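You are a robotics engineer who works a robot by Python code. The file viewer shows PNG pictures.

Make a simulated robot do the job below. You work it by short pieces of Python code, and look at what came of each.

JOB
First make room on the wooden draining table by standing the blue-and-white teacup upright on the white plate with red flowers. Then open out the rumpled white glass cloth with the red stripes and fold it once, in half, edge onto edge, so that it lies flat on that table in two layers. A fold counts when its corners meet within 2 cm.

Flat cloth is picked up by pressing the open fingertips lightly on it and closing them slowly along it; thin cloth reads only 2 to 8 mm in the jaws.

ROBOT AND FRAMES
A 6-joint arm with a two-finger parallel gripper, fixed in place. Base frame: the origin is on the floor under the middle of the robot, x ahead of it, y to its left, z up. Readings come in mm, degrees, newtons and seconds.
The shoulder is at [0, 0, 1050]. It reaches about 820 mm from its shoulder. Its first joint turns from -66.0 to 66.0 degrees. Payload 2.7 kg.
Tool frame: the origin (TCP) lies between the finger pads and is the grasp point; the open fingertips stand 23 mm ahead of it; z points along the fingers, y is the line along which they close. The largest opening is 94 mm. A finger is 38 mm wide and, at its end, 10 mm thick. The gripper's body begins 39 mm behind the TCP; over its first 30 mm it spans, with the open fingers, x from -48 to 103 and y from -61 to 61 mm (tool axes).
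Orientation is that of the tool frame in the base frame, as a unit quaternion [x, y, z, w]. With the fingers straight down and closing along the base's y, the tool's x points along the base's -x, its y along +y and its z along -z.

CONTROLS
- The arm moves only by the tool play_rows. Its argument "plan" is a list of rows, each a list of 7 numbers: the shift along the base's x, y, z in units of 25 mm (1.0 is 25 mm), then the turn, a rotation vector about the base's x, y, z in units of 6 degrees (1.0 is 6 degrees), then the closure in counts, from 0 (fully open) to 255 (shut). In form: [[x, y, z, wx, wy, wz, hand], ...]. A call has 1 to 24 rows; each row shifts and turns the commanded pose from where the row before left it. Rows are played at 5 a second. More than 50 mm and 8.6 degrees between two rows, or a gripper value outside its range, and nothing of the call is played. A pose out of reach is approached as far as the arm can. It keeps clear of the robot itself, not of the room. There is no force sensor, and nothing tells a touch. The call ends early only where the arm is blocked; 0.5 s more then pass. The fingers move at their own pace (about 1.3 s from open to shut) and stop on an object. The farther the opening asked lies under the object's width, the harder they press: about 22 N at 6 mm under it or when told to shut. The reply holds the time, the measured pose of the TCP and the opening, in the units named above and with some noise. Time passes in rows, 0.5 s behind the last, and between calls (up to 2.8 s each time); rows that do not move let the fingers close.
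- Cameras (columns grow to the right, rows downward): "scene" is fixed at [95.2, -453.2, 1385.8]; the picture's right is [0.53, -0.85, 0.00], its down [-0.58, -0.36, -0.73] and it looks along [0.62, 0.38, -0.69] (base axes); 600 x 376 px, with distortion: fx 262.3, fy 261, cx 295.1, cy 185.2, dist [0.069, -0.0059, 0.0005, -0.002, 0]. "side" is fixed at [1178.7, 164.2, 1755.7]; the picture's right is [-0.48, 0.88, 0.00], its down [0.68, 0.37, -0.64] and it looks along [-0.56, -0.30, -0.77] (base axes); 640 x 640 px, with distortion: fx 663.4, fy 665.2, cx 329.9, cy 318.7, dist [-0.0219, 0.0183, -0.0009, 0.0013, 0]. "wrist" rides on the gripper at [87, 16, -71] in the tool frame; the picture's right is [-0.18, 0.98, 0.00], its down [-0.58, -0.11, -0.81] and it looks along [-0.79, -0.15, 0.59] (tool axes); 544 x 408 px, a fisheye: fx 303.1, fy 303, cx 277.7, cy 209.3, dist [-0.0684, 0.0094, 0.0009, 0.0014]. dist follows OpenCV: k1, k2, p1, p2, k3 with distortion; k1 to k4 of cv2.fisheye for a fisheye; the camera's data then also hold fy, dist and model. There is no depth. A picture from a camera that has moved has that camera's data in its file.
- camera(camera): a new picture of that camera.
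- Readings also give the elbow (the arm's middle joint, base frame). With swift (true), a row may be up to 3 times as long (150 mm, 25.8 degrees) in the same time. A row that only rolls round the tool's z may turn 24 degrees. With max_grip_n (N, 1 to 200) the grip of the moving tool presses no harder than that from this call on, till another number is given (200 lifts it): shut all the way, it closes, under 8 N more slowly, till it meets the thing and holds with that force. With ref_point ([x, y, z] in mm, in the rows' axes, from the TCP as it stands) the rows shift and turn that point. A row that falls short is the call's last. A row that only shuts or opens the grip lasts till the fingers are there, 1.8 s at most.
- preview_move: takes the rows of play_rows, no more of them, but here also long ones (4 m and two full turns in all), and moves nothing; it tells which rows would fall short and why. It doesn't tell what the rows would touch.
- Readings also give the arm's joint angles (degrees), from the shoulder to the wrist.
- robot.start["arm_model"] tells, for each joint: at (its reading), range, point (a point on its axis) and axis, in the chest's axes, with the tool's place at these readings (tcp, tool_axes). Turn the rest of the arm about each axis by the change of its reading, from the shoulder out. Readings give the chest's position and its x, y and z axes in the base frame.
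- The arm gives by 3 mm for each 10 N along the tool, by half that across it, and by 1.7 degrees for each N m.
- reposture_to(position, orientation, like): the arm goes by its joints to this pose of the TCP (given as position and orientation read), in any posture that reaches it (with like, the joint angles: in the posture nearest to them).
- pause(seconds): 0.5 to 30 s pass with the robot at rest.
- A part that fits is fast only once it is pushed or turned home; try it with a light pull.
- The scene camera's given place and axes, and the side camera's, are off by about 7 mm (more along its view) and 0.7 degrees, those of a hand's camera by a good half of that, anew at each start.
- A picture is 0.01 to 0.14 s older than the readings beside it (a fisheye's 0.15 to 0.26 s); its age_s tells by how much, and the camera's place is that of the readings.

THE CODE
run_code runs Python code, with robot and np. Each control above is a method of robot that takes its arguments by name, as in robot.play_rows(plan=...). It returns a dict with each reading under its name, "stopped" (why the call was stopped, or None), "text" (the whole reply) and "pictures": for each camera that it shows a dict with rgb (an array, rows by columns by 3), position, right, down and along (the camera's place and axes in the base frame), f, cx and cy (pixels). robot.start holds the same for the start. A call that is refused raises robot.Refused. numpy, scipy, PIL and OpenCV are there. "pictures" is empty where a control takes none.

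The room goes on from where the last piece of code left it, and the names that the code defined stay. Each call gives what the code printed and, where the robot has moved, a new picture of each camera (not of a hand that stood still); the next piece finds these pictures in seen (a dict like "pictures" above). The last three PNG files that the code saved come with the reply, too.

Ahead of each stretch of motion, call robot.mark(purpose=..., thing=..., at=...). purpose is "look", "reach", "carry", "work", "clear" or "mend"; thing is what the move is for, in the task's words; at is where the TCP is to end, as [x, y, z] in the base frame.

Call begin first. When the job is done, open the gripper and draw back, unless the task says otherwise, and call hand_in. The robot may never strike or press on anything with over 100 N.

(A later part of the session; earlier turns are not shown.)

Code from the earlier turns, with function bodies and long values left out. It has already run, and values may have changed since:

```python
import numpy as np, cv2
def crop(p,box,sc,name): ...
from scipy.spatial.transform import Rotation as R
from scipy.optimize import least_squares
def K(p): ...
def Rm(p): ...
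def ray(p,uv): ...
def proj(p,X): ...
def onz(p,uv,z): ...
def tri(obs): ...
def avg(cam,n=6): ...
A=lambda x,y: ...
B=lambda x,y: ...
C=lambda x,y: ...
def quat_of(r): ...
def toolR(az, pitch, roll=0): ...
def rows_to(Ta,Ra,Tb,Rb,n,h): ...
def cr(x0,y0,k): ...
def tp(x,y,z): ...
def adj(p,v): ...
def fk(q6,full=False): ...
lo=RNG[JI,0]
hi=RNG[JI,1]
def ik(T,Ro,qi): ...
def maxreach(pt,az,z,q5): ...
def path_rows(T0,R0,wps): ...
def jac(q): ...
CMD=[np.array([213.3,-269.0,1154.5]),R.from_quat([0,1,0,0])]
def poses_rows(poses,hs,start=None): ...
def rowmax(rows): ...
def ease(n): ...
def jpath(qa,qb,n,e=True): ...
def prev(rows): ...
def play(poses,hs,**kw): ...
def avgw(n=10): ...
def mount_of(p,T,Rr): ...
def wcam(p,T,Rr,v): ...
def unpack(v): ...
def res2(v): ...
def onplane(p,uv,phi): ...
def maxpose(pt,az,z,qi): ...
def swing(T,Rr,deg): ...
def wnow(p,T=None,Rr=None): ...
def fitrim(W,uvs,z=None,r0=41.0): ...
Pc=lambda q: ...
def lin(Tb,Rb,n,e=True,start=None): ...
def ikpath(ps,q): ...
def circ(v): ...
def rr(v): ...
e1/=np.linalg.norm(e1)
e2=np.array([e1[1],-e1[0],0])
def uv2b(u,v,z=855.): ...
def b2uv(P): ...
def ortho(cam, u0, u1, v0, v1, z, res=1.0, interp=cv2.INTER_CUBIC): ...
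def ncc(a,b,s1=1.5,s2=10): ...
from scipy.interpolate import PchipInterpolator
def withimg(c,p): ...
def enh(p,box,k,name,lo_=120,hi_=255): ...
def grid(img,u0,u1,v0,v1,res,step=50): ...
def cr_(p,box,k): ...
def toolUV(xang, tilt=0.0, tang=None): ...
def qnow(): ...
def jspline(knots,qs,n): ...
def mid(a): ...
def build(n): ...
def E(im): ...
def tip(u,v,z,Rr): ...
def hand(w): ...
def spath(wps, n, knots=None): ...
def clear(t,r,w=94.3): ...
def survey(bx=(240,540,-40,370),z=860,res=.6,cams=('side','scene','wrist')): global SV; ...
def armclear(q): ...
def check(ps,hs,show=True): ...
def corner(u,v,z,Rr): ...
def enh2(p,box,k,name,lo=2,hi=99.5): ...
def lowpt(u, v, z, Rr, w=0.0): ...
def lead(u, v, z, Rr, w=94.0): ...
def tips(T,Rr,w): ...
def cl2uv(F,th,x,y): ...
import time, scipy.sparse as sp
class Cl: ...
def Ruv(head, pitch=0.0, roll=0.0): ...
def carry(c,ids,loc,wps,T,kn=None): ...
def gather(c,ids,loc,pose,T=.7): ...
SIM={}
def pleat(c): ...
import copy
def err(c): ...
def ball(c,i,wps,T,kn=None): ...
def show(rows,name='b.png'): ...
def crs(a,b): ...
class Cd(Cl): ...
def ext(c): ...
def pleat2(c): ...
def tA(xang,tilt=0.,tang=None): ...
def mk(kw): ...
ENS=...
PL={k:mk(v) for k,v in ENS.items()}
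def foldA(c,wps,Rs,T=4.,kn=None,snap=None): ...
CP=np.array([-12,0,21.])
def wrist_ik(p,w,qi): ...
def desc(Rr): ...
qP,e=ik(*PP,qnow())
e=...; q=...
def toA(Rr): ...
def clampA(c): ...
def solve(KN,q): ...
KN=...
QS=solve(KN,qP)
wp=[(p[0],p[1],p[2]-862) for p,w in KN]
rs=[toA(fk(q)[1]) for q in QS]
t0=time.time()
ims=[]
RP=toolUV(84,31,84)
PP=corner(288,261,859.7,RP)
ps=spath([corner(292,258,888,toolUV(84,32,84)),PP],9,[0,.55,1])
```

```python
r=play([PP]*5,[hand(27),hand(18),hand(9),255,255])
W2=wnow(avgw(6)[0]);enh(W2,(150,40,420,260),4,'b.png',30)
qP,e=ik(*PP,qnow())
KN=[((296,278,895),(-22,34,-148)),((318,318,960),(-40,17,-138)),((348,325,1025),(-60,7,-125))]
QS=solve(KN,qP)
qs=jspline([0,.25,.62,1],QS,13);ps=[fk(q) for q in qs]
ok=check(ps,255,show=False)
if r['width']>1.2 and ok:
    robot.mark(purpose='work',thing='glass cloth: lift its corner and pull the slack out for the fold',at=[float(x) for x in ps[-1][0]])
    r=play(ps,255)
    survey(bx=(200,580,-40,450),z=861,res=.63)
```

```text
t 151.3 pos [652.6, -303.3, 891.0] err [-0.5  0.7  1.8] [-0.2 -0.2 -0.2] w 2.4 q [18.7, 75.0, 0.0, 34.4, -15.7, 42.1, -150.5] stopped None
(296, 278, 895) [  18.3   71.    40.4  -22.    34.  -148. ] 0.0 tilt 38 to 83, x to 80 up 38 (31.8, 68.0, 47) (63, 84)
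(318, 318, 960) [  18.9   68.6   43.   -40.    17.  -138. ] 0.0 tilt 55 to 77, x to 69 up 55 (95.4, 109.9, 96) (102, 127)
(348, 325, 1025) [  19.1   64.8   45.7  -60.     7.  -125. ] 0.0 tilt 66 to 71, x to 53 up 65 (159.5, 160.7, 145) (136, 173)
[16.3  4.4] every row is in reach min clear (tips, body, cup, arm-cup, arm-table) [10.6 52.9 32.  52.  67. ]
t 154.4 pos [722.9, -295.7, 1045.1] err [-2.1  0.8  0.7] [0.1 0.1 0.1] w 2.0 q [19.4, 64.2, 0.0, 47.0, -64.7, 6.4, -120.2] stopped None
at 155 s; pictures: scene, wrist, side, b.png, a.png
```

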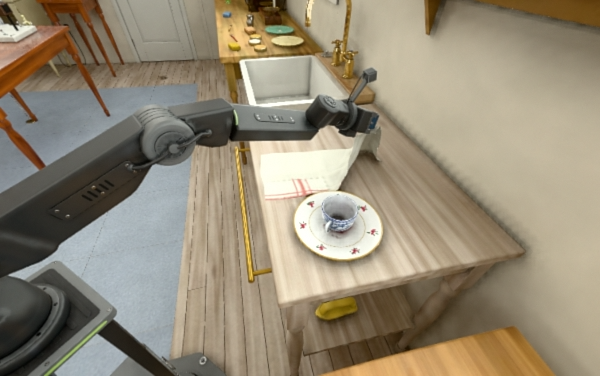

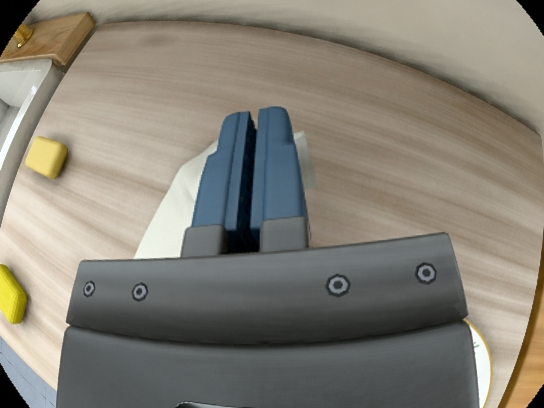

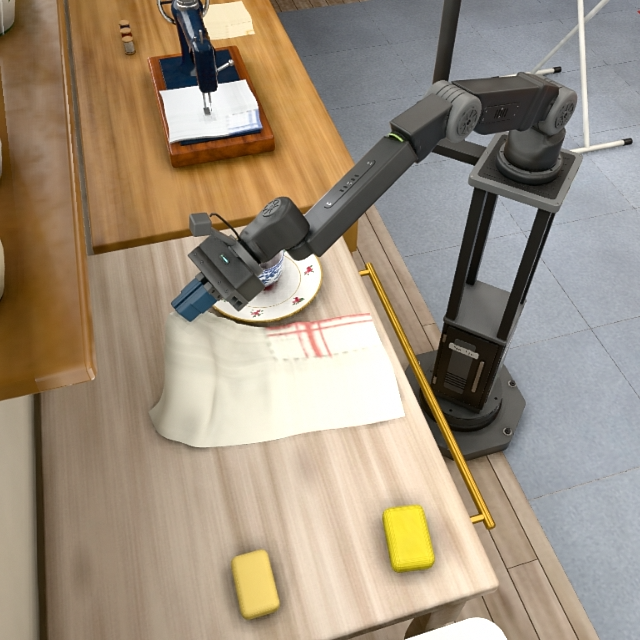

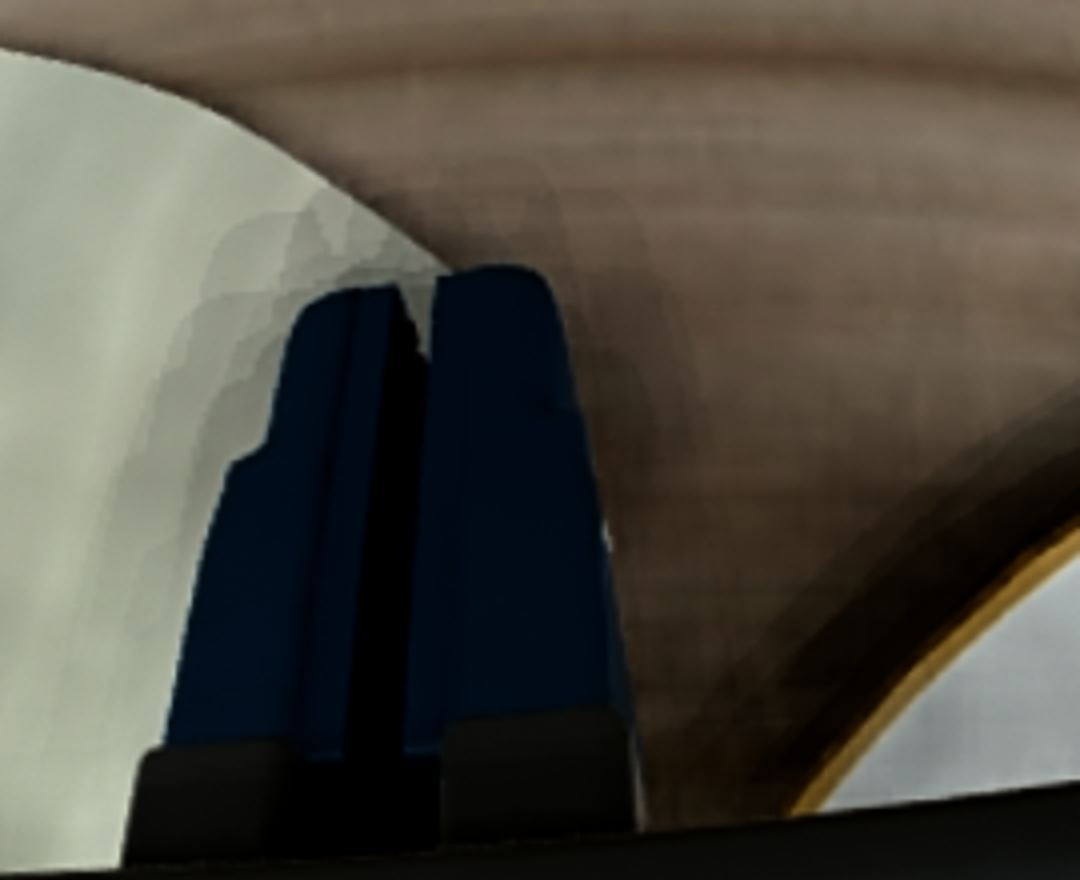

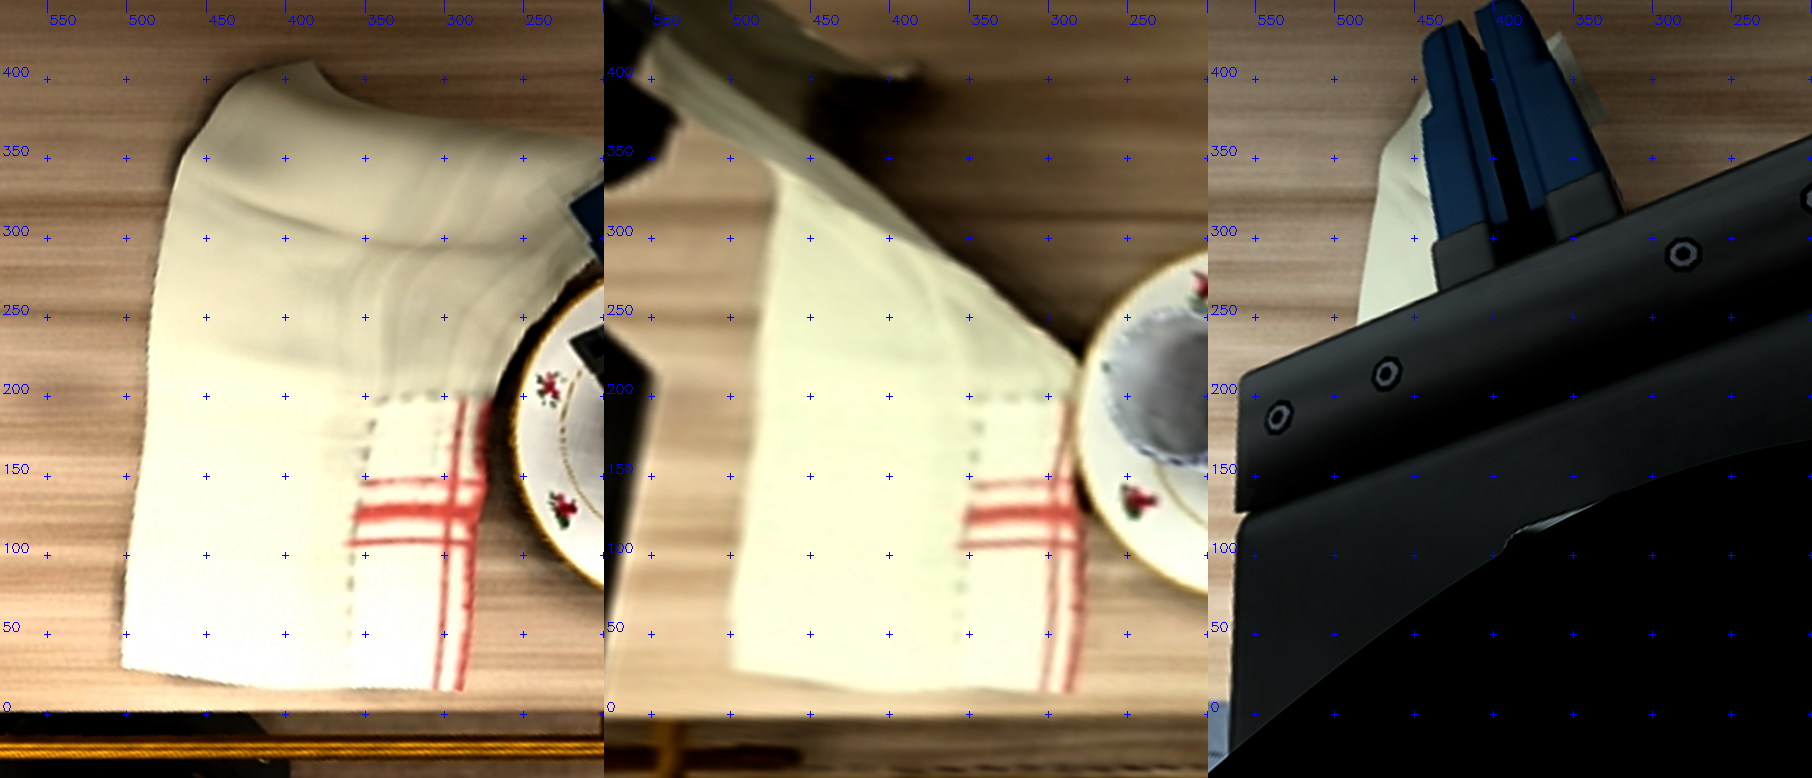

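```python
enh(SV['side'],(135,270,300,460),5.5,'c.png',70)
enh(SV['scene'],(310,95,400,205),9,'d.png',40)
qT=QS[-1];R0A=toA(RP);RTA=toA(CMD[1])
def taut(kw):
    c=Cd(F=(288,15),th=3.2,**kw);ids,m,loc=clampA(c);l0=(R.from_euler('z',-36,degrees=True)*R0A).inv().apply(loc);iB=c.n-1;B0=c.x[iB].copy()
    Ra=R.from_euler('z',-36,degrees=True)*R0A;w=(RTA*Ra.inv()).as_rotvec();fp=PchipInterpolator([0,.5,1],[m,(315,365,95),(348,326,163)],axis=0)
    P=lambda a:(list(ids)+[iB],np.vstack([fp(a)+(R.from_rotvec(w*a)*Ra).apply(l0),B0+(np.array([385,410,0])-B0)*a*a]))
    c.run(1.2,P);c.v*=0;c.run(.3,lambda a:(ids,P(1)[1][:-1]));c.cl=(ids,l0);return c
ENS['G8']=dict(nx=14,ny=27,Lg=18,diag=0,ks=.6,shear=1.,mu=.8,muc=.7)
t0=time.time();TT={k:taut(ENS[k]) for k in('G1','G2','G4','G5','G7','G8')}
def go(c,wps,Rs,T,kn=None,snap=None,p0=(348,326,163)):
    ids,l0=c.cl;kn=np.linspace(0,1,len(wps)+1) if kn is None else kn
    fp=PchipInterpolator(kn,np.vstack([p0,wps]),axis=0);Rm=Rs[len(Rs)//2];fr=PchipInterpolator(kn,np.array([(r*Rm.inv()).as_rotvec() for r in Rs]),axis=0)
    c.run(T,lambda a:(ids,fp(a)+(R.from_rotvec(fr(a))*Rm).apply(l0)))
BX=(240,620,-10,450)
rows=[[c.draw(k,BX,1.7) for k,c in TT.items()]]
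rs=[RTA]+[toA(fk(q)[1]) for q in solve([((432,280,955),(-82,-2,-115)),((490,222,897),(-97,-8,-117)),((460,128,890),(-112,-23,-130))],qT)[1:]]
for wp in ([(432,280,93),(490,222,35),(460,128,28)],[(425,275,150),(500,205,75),(475,125,35)]):
    ims=[]
    for k in TT:
        c=copy.deepcopy(TT[k]);go(c,wp,rs,2.);ims.append(c.draw(k,BX,1.7))
    rows.append(ims)
show(rows);print(time.time()-t0)
```

```text
(432, 280, 955) [  15.3   69.4   48.4  -82.    -2.  -115. ] 0.0 tilt 62 to 58, x to 26 up 58 (88.4, 94.6, 153) (125, 110)
(490, 222, 897) [  11.6   71.7   51.5  -97.    -8.  -117. ] 0.0 tilt 56 to 47, x to 2 up 46 (29.4, 36.5, 192) (145, 63)
(460, 128, 890) [  13.8   57.    75.7 -112.   -23.  -130. ] 0.0 tilt 42 to 27, x to -21 up 31 (23.1, 41.3, 176) (134, 72)
48.2640163898468
at 155 s; pictures: c.png, d.png, b.png
```

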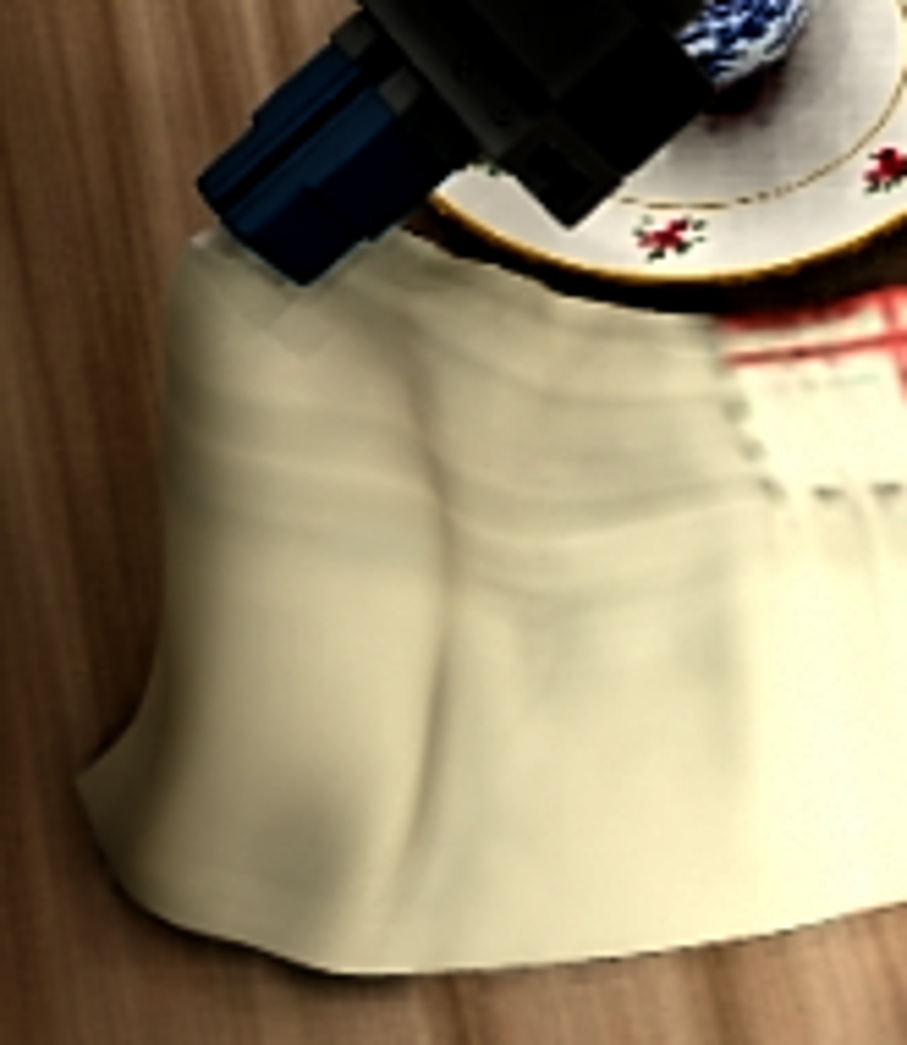

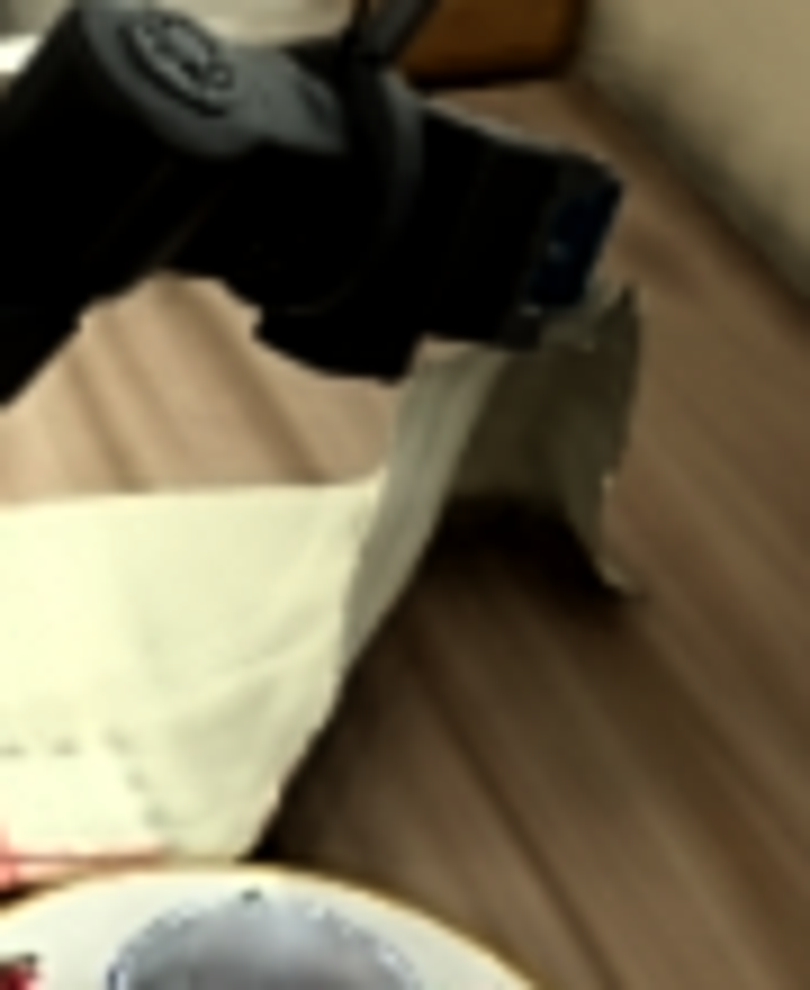

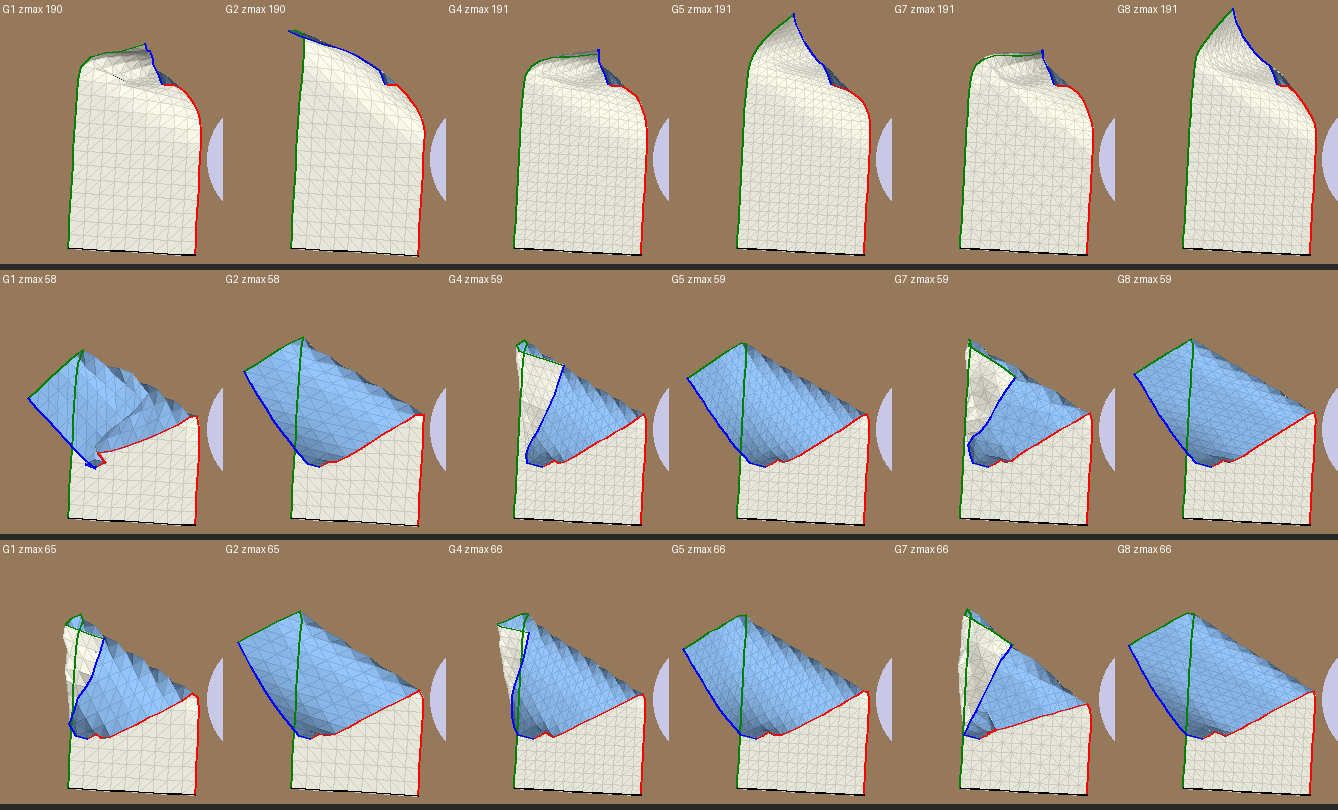

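```python
t0=time.time();cols=[]
rs4=[RTA,R.from_rotvec((rs[1]*RTA.inv()).as_rotvec()*.5)*RTA,rs[1],rs[2],rs[3]]
VAR={'V1':[(385,310,110),(445,280,45),(495,215,25),(460,128,25)],
     'V2':[(340,332,70),(420,292,35),(490,225,25),(460,128,25)],
     'V3':[(380,270,100),(440,220,40),(480,180,25),(450,115,25)],
     'V4':[(410,305,150),(475,268,110),(520,215,50),(470,128,25)],
     'V5':[(330,290,60),(380,230,30),(450,190,25),(450,115,25)],
     'V6':[(395,310,125),(460,275,70),(525,205,28),(490,130,25)]}
rows=[[],[],[]]
for n,wp in VAR.items():
    for i,k in enumerate(('G1','G4','G7')):
        c=copy.deepcopy(TT[k]);go(c,wp,rs4,2.2);SIM[n,k]=c;rows[i].append(c.draw(n+' '+k,BX,1.7))
show(rows);print(time.time()-t0)
```

```text
54.619693994522095
at 155 s; pictures: b.png
```

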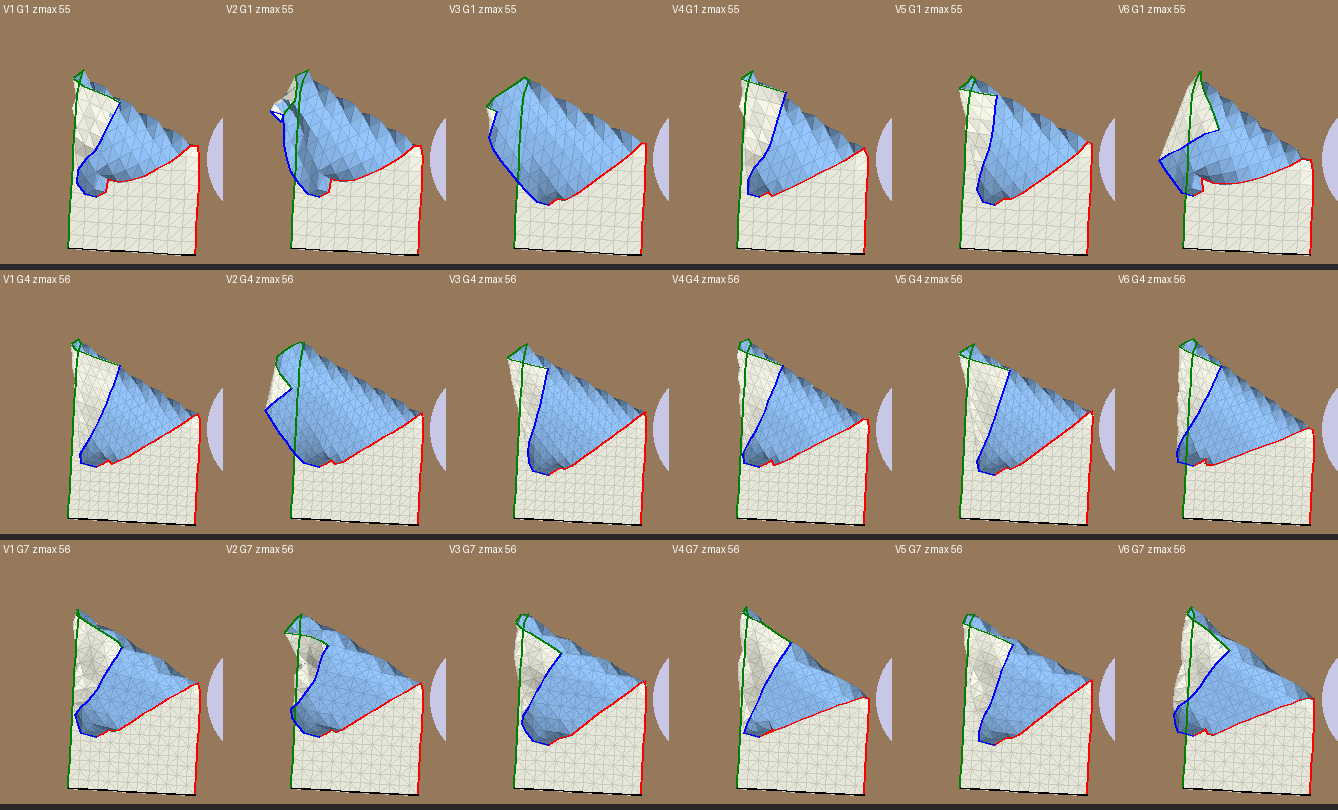

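```python
t0=time.time()
VAR={'V2':[(340,332,70),(420,292,35),(490,225,25),(460,128,25)],
     'V7':[(325,345,45),(410,298,25),(485,225,22),(460,128,25)],
     'V8':[(365,322,75),(435,280,25),(490,215,22),(455,125,25)]}
rows=[]
for n,wp in VAR.items():
    ims=[]
    for k in TT:
        if (n,k) in SIM: c=SIM[n,k]
        else: c=copy.deepcopy(TT[k]);go(c,wp,rs4,2.2);SIM[n,k]=c
        ims.append(c.draw(n+' '+k,BX,1.7))
    rows.append(ims)
show(rows);print(time.time()-t0)
```

```text
44.76827955245972
at 155 s; pictures: b.png
```

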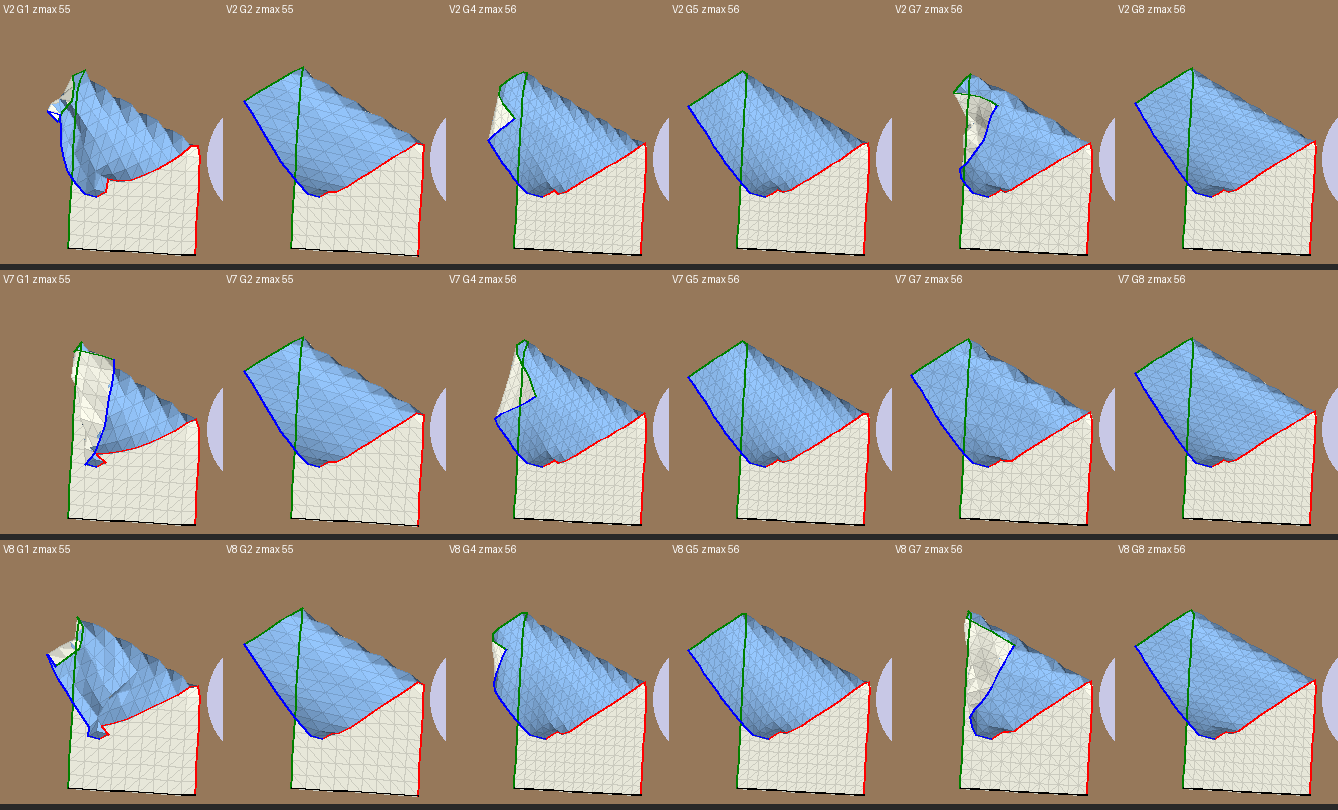

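```python
qT,e=ik(*CMD,qT)
KN=[((352,324,938),(-66,4,-121)),((425,284,897),(-82,-2,-115)),((490,220,890),(-97,-8,-117))]
QS=solve(KN,qT)
qs=jspline([0,.36,.7,1],QS,14);ps=[fk(q) for q in qs]
ok=check(ps,255,show=False);print(robot.preview_move(plan=poses_rows(ps,255))['text'][:400])
if ok:
    robot.mark(purpose='work',thing='glass cloth: fold it over by the corner',at=[float(x) for x in ps[-1][0]])
    r=play(ps,255)
    survey(bx=(220,620,-20,450),z=864,res=.66)
```

```text
(352, 324, 938) [  19.7   73.    43.4  -66.     4.  -121. ] 0.0 tilt 62 to 69, x to 50 up 60 (72.5, 79.0, 96) (80, 96)
(425, 284, 897) [  15.9   76.3   43.9  -82.    -2.  -115. ] 0.0 tilt 60 to 59, x to 29 up 56 (30.6, 39.8, 132) (102, 58)
(490, 220, 890) [  11.5   72.1   51.6  -97.    -8.  -117. ] 0.0 tilt 55 to 47, x to 3 up 46 (22.4, 30.3, 191) (145, 56)
[23.5  5.9] every row is in reach min clear (tips, body, cup, arm-cup, arm-table) [22.8 30.3 95.  77.  55. ]
every row is in reach
t 158.4 pos [752.2, -122.5, 912.1] err [-0.3  0.9  1.6] [ 0.1 -0.3  0.2] w 2.0 q [11.2, 71.8, 0.0, 52.3, -92.9, -7.9, -121.1] stopped None
at 159 s; pictures: scene, wrist, side, a.png
```

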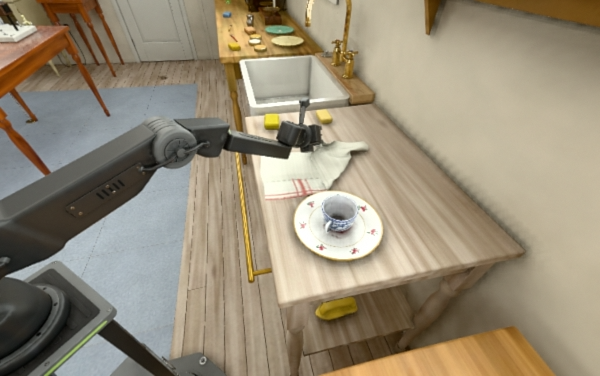

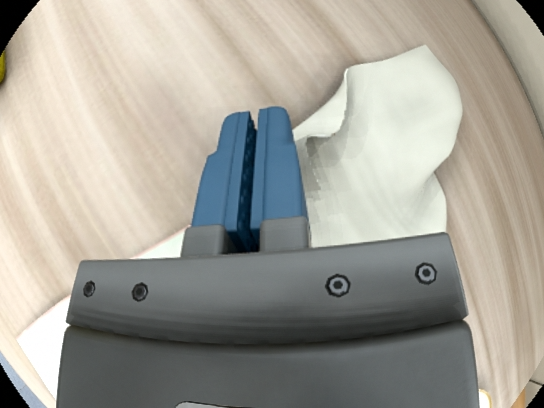

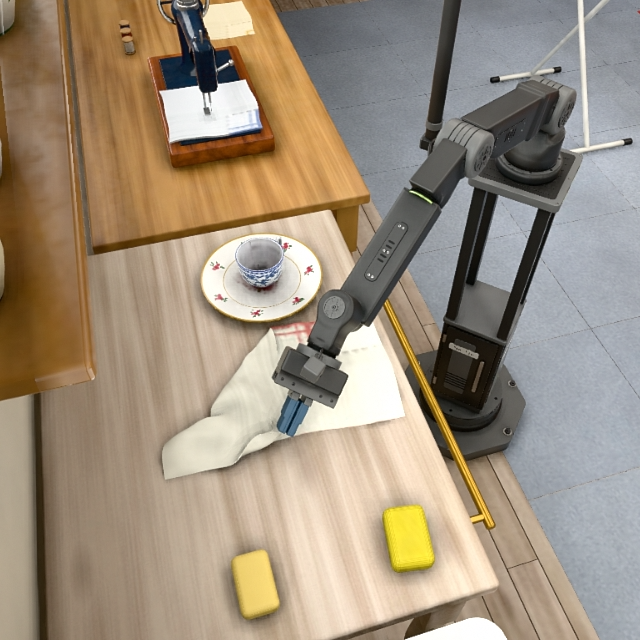

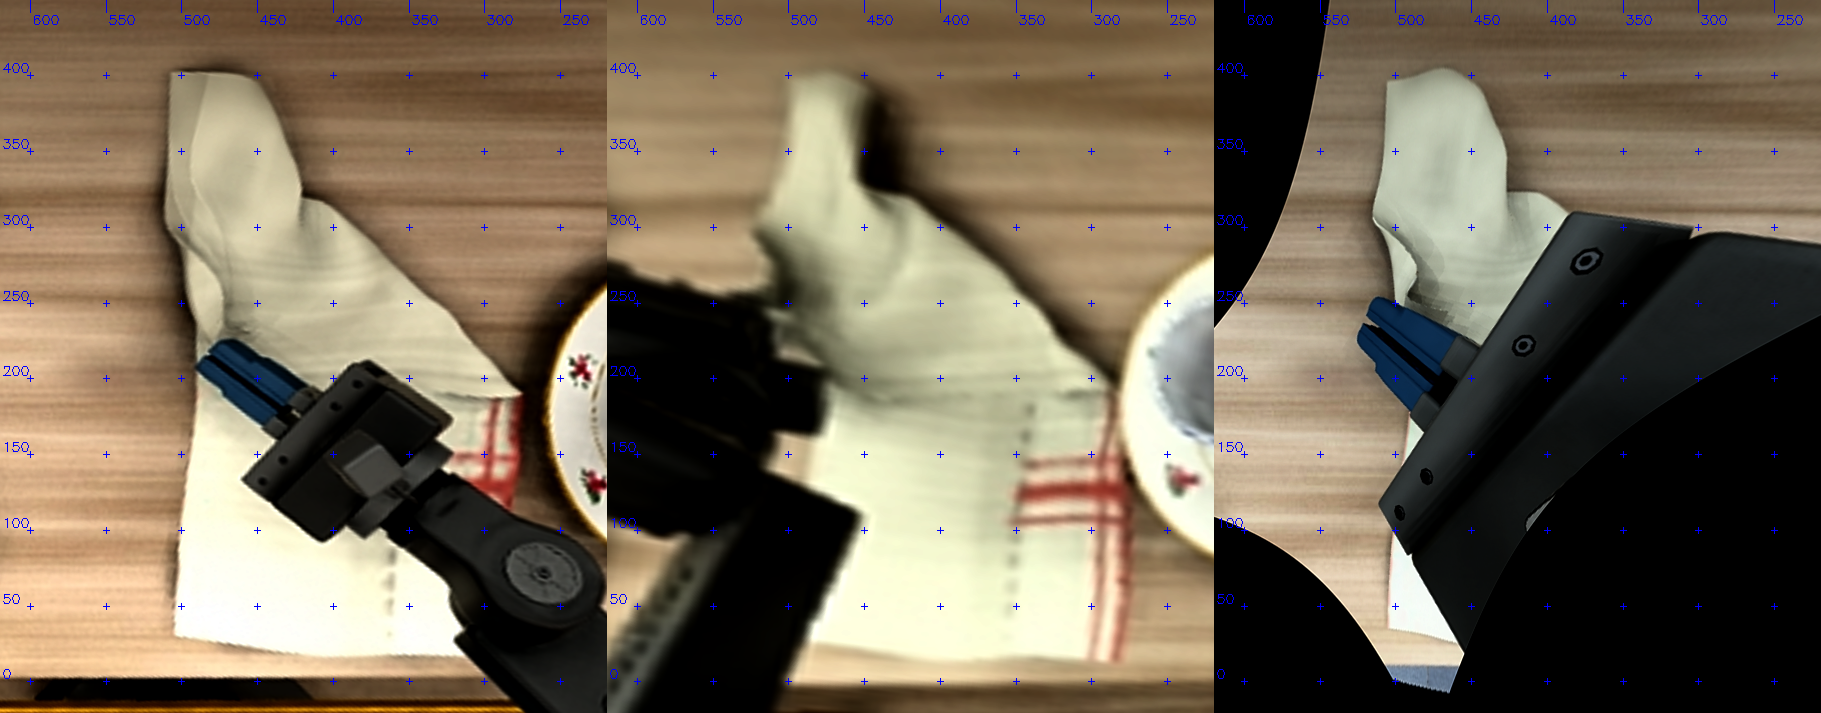

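```python
enh(SV['side'],(150,310,350,490),5.5,'c.png',90)
t0=time.time();DD={}
def piv(c):
    X=c.x.reshape(c.ny,c.nx,3)[:,0];j=np.argmax(X[:int(c.ny*.7),1]);return int(X[j,1]),int(j*428/(c.ny-1))
for k in('G2','G5','G8','G4'):
    c=copy.deepcopy(TT[k]);go(c,[(352,324,76),(428,284,35),(497,220,28)],[RTA]+[toA(fk(q)[1]) for q in QS[1:]],2.);DD[k]=c;print(k,piv(c),c.corners())
RD=toA(CMD[1]);qD,e=ik(*CMD,QS[-1])
rsE=[RD]+[toA(fk(q)[1]) for q in solve([((450,135,888),(-112,-23,-130)),((385,70,884),(-120,-38,-147)),((314,48,876),(-120,-52,-160))],qD)[1:]]
rows=[[c.draw(k,BX,1.7) for k,c in DD.items()]]
for wp in([(440,150,20),(378,78,15),(308,42,10)],[(470,110,28),(395,30,22),(308,42,10)]):
    ims=[]
    for k in DD:
        c=copy.deepcopy(DD[k]);go(c,wp,rsE,2.2,p0=(497,220,28));c.v*=0;c.run(.4);ims.append(c.draw('%s %s %s'%(k,err(c),ext(c)),BX,1.7))
    rows.append(ims)
show(rows);print(time.time()-t0)
```

```text
G2 (194, 285) [[288.0, 15.0, 0.0], [504.0, 27.0, 0.0], [492.0, 203.0, 57.0], [526.0, 408.0, 0.0]]
G5 (194, 214) [[288.0, 15.0, 0.0], [504.0, 27.0, 0.0], [492.0, 203.0, 58.0], [537.0, 394.0, 11.0]]
G8 (190, 279) [[288.0, 15.0, 0.0], [504.0, 27.0, 0.0], [492.0, 203.0, 58.0], [530.0, 405.0, 0.0]]
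G4 (194, 279) [[288.0, 15.0, 0.0], [504.0, 27.0, 0.0], [492.0, 203.0, 58.0], [412.0, 338.0, 0.0]]
(450, 135, 888) [  14.8   57.2   75.7 -112.   -23.  -130. ] 0.0 tilt 42 to 28, x to -20 up 31 (21.1, 39.6, 165) (125, 70)
(385, 70, 884) [  20.9   48.9   90.2 -120.   -38.  -147. ] 0.0 tilt 37 to 4, x to -40 up 28 (18.0, 44.2, 125) (103, 72)
(314, 48, 876) [  30.4   48.    96.3 -120.   -52.  -160. ] 0.0 tilt 43 to -11, x to -47 up 37 (9.8, 33.1, 69) (63, 59)
45.64721083641052
at 159 s; pictures: c.png, b.png
```

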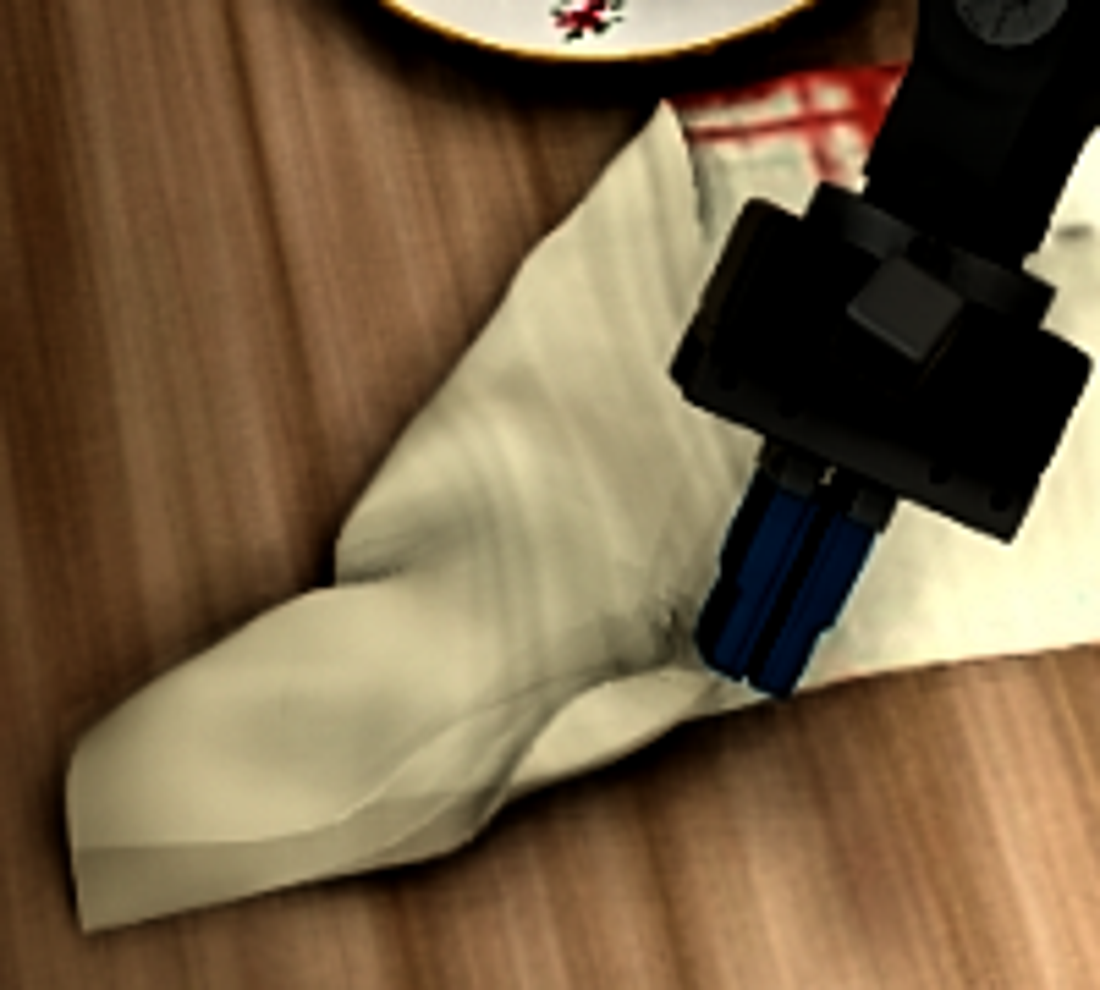

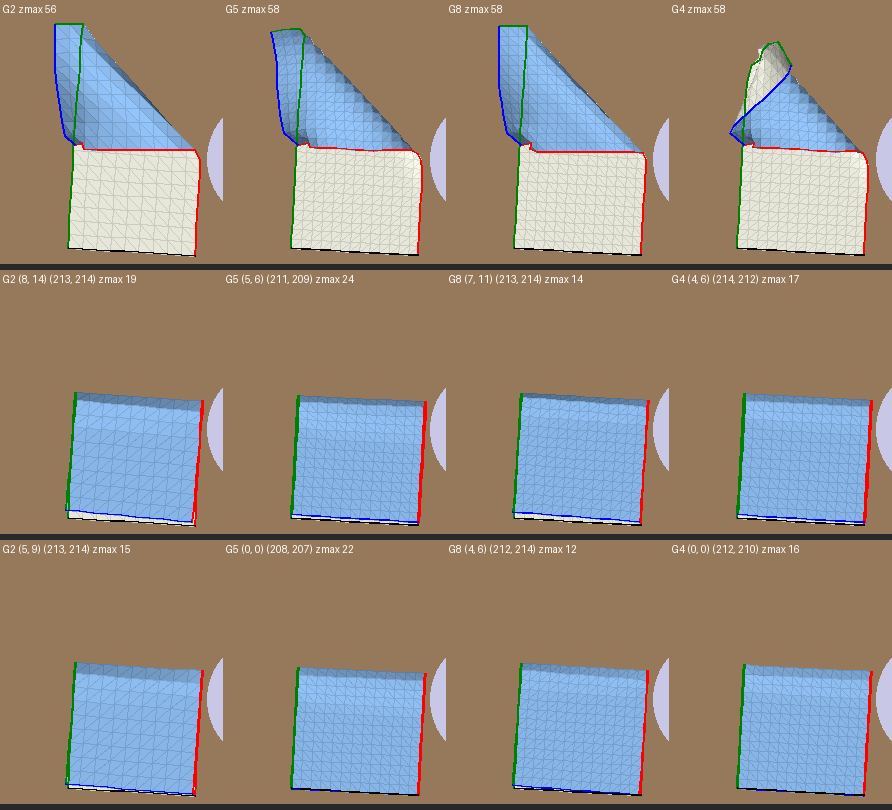

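```python
KN=[((445,148,884),(-110,-21,-128)),((382,82,880),(-120,-37,-145))]
QS2=solve(KN,qD)
qs=jspline([0,.5,1],QS2,12);ps=[fk(q) for q in qs]
ok=check(ps,255,show=False)
if ok:
    robot.mark(purpose='work',thing='glass cloth: bring its corner round toward the near red corner',at=[float(x) for x in ps[-1][0]])
    r=play(ps,255)
    survey(bx=(220,620,-20,400),z=864,res=.66)
```

```text
(445, 148, 884) [  15.2   58.4   74.4 -110.   -21.  -128. ] 0.0 tilt 43 to 31, x to -16 up 33 (17.1, 35.3, 158) (118, 65)
(382, 82, 880) [  21.4   50.1   88.5 -120.   -37.  -145. ] 0.0 tilt 37 to 6, x to -37 up 28 (14.1, 40.4, 117) (95, 68)
[15.4  4.3] every row is in reach min clear (tips, body, cup, arm-cup, arm-table) [ 14.3  31.2 117.   95.   59. ]
t 161.6 pos [580.4, -105.4, 903.0] err [-1.   0.2  0.5] [ 0.2 -0.1  0. ] w 2.0 q [21.4, 49.9, 0.0, 89.1, -119.3, -37.0, -145.7] stopped None
at 162 s; pictures: scene, wrist, side, a.png
```

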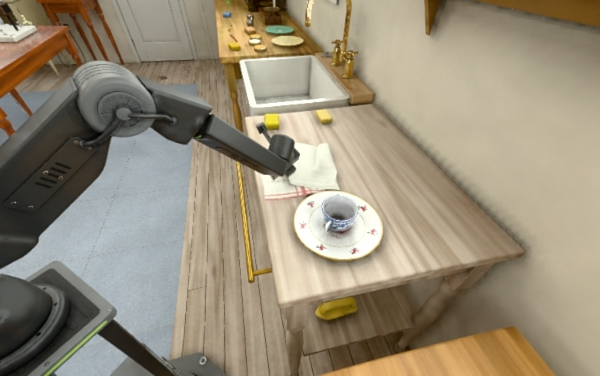

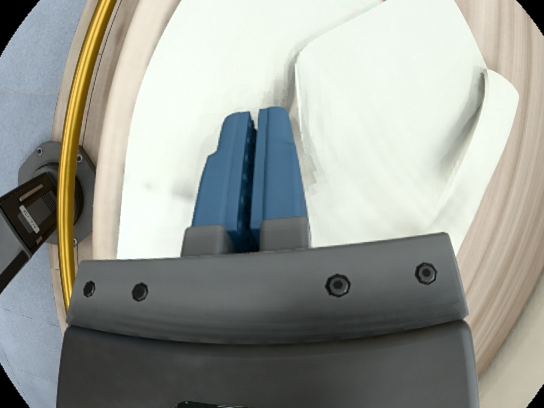

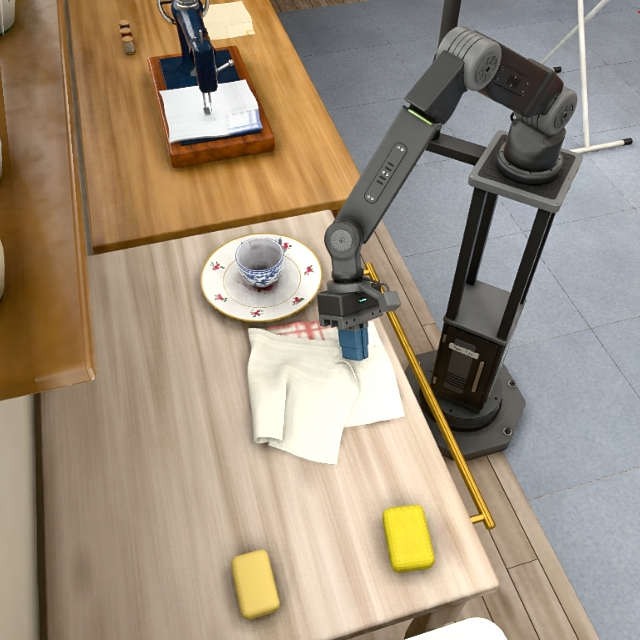

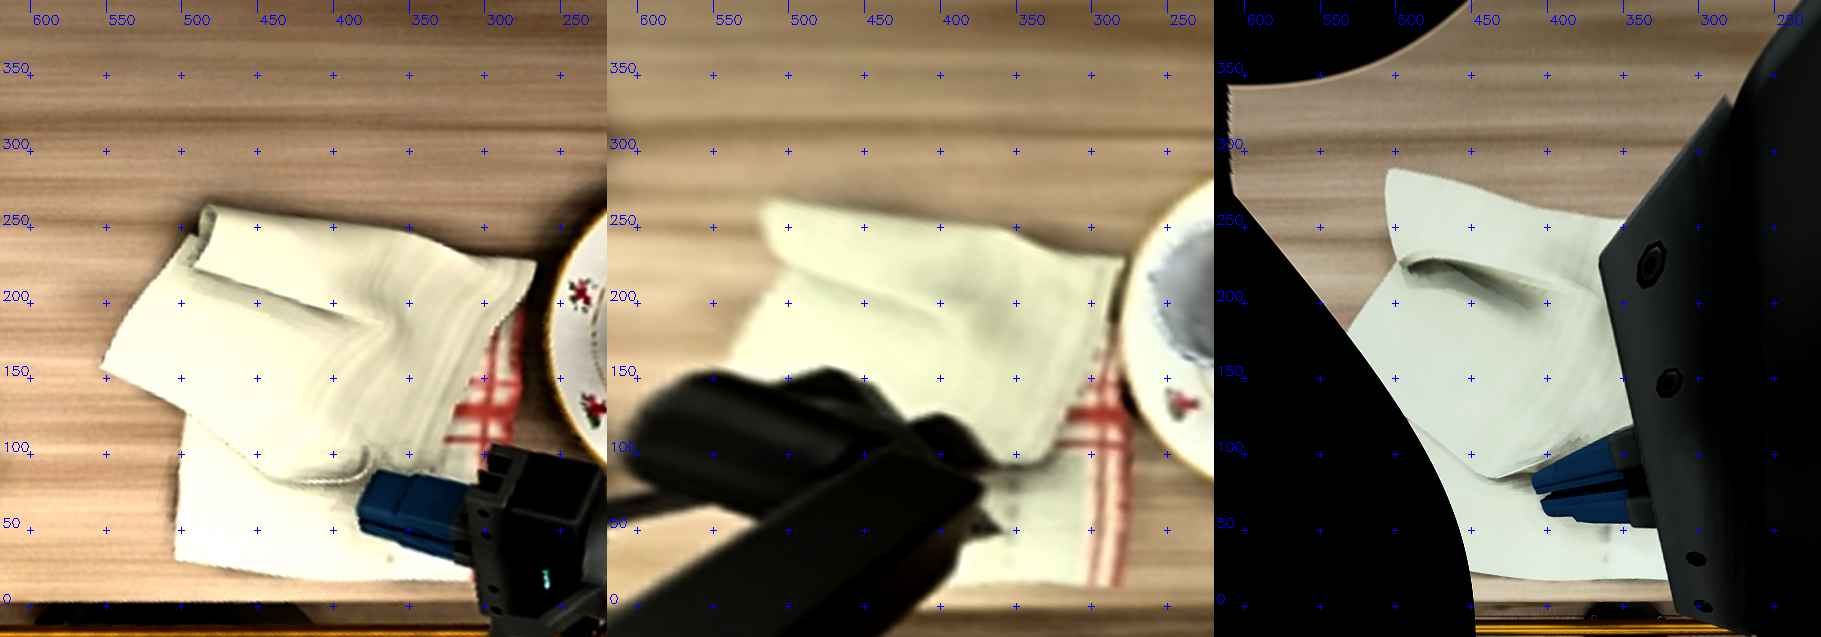

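```python
qE,e=ik(*CMD,QS2[-1])
KN=[((346,56,878),(-121,-44,-152)),((318,46,876),(-121,-50,-158))]
QS3=solve(KN,qE)
qs=jspline([0,.55,1],QS3,8);ps=[fk(q) for q in qs]
ok=check(ps,255,show=False)
if ok:
    robot.mark(purpose='work',thing='glass cloth: lay its corner on the near red corner',at=[float(x) for x in ps[-1][0]])
    r=play(ps,255)
    survey(bx=(220,600,-30,300),z=864,res=.62)
    enh(SV['side'],(230,290,430,460),5.5,'c.png',110)
    enh(SV['wrist'],(60,0,544,270),3,'d.png',110)
```

```text
(346, 56, 878) [  25.4   47.6   94.4 -121.   -44.  -152. ] 0.0 tilt 38 to -4, x to -42 up 31 (12.2, 39.8, 95) (87, 66)
(318, 46, 876) [  29.4   47.3   96.7 -121.   -50.  -158. ] 0.0 tilt 41 to -11, x to -46 up 35 (10.0, 35.4, 75) (71, 61)
[10.9  1.8] every row is in reach min clear (tips, body, cup, arm-cup, arm-table) [10.1 35.4 75.  71.  61. ]
t 163.7 pos [509.3, -128.4, 900.8] err [-1.8  1.1  2. ] [ 0.3  0.1 -0.1] w 2.0 q [29.4, 47.1, 0.0, 97.1, -120.8, -50.0, -158.2] stopped None
at 164 s; pictures: scene, wrist, side, a.png, c.png, d.png
```

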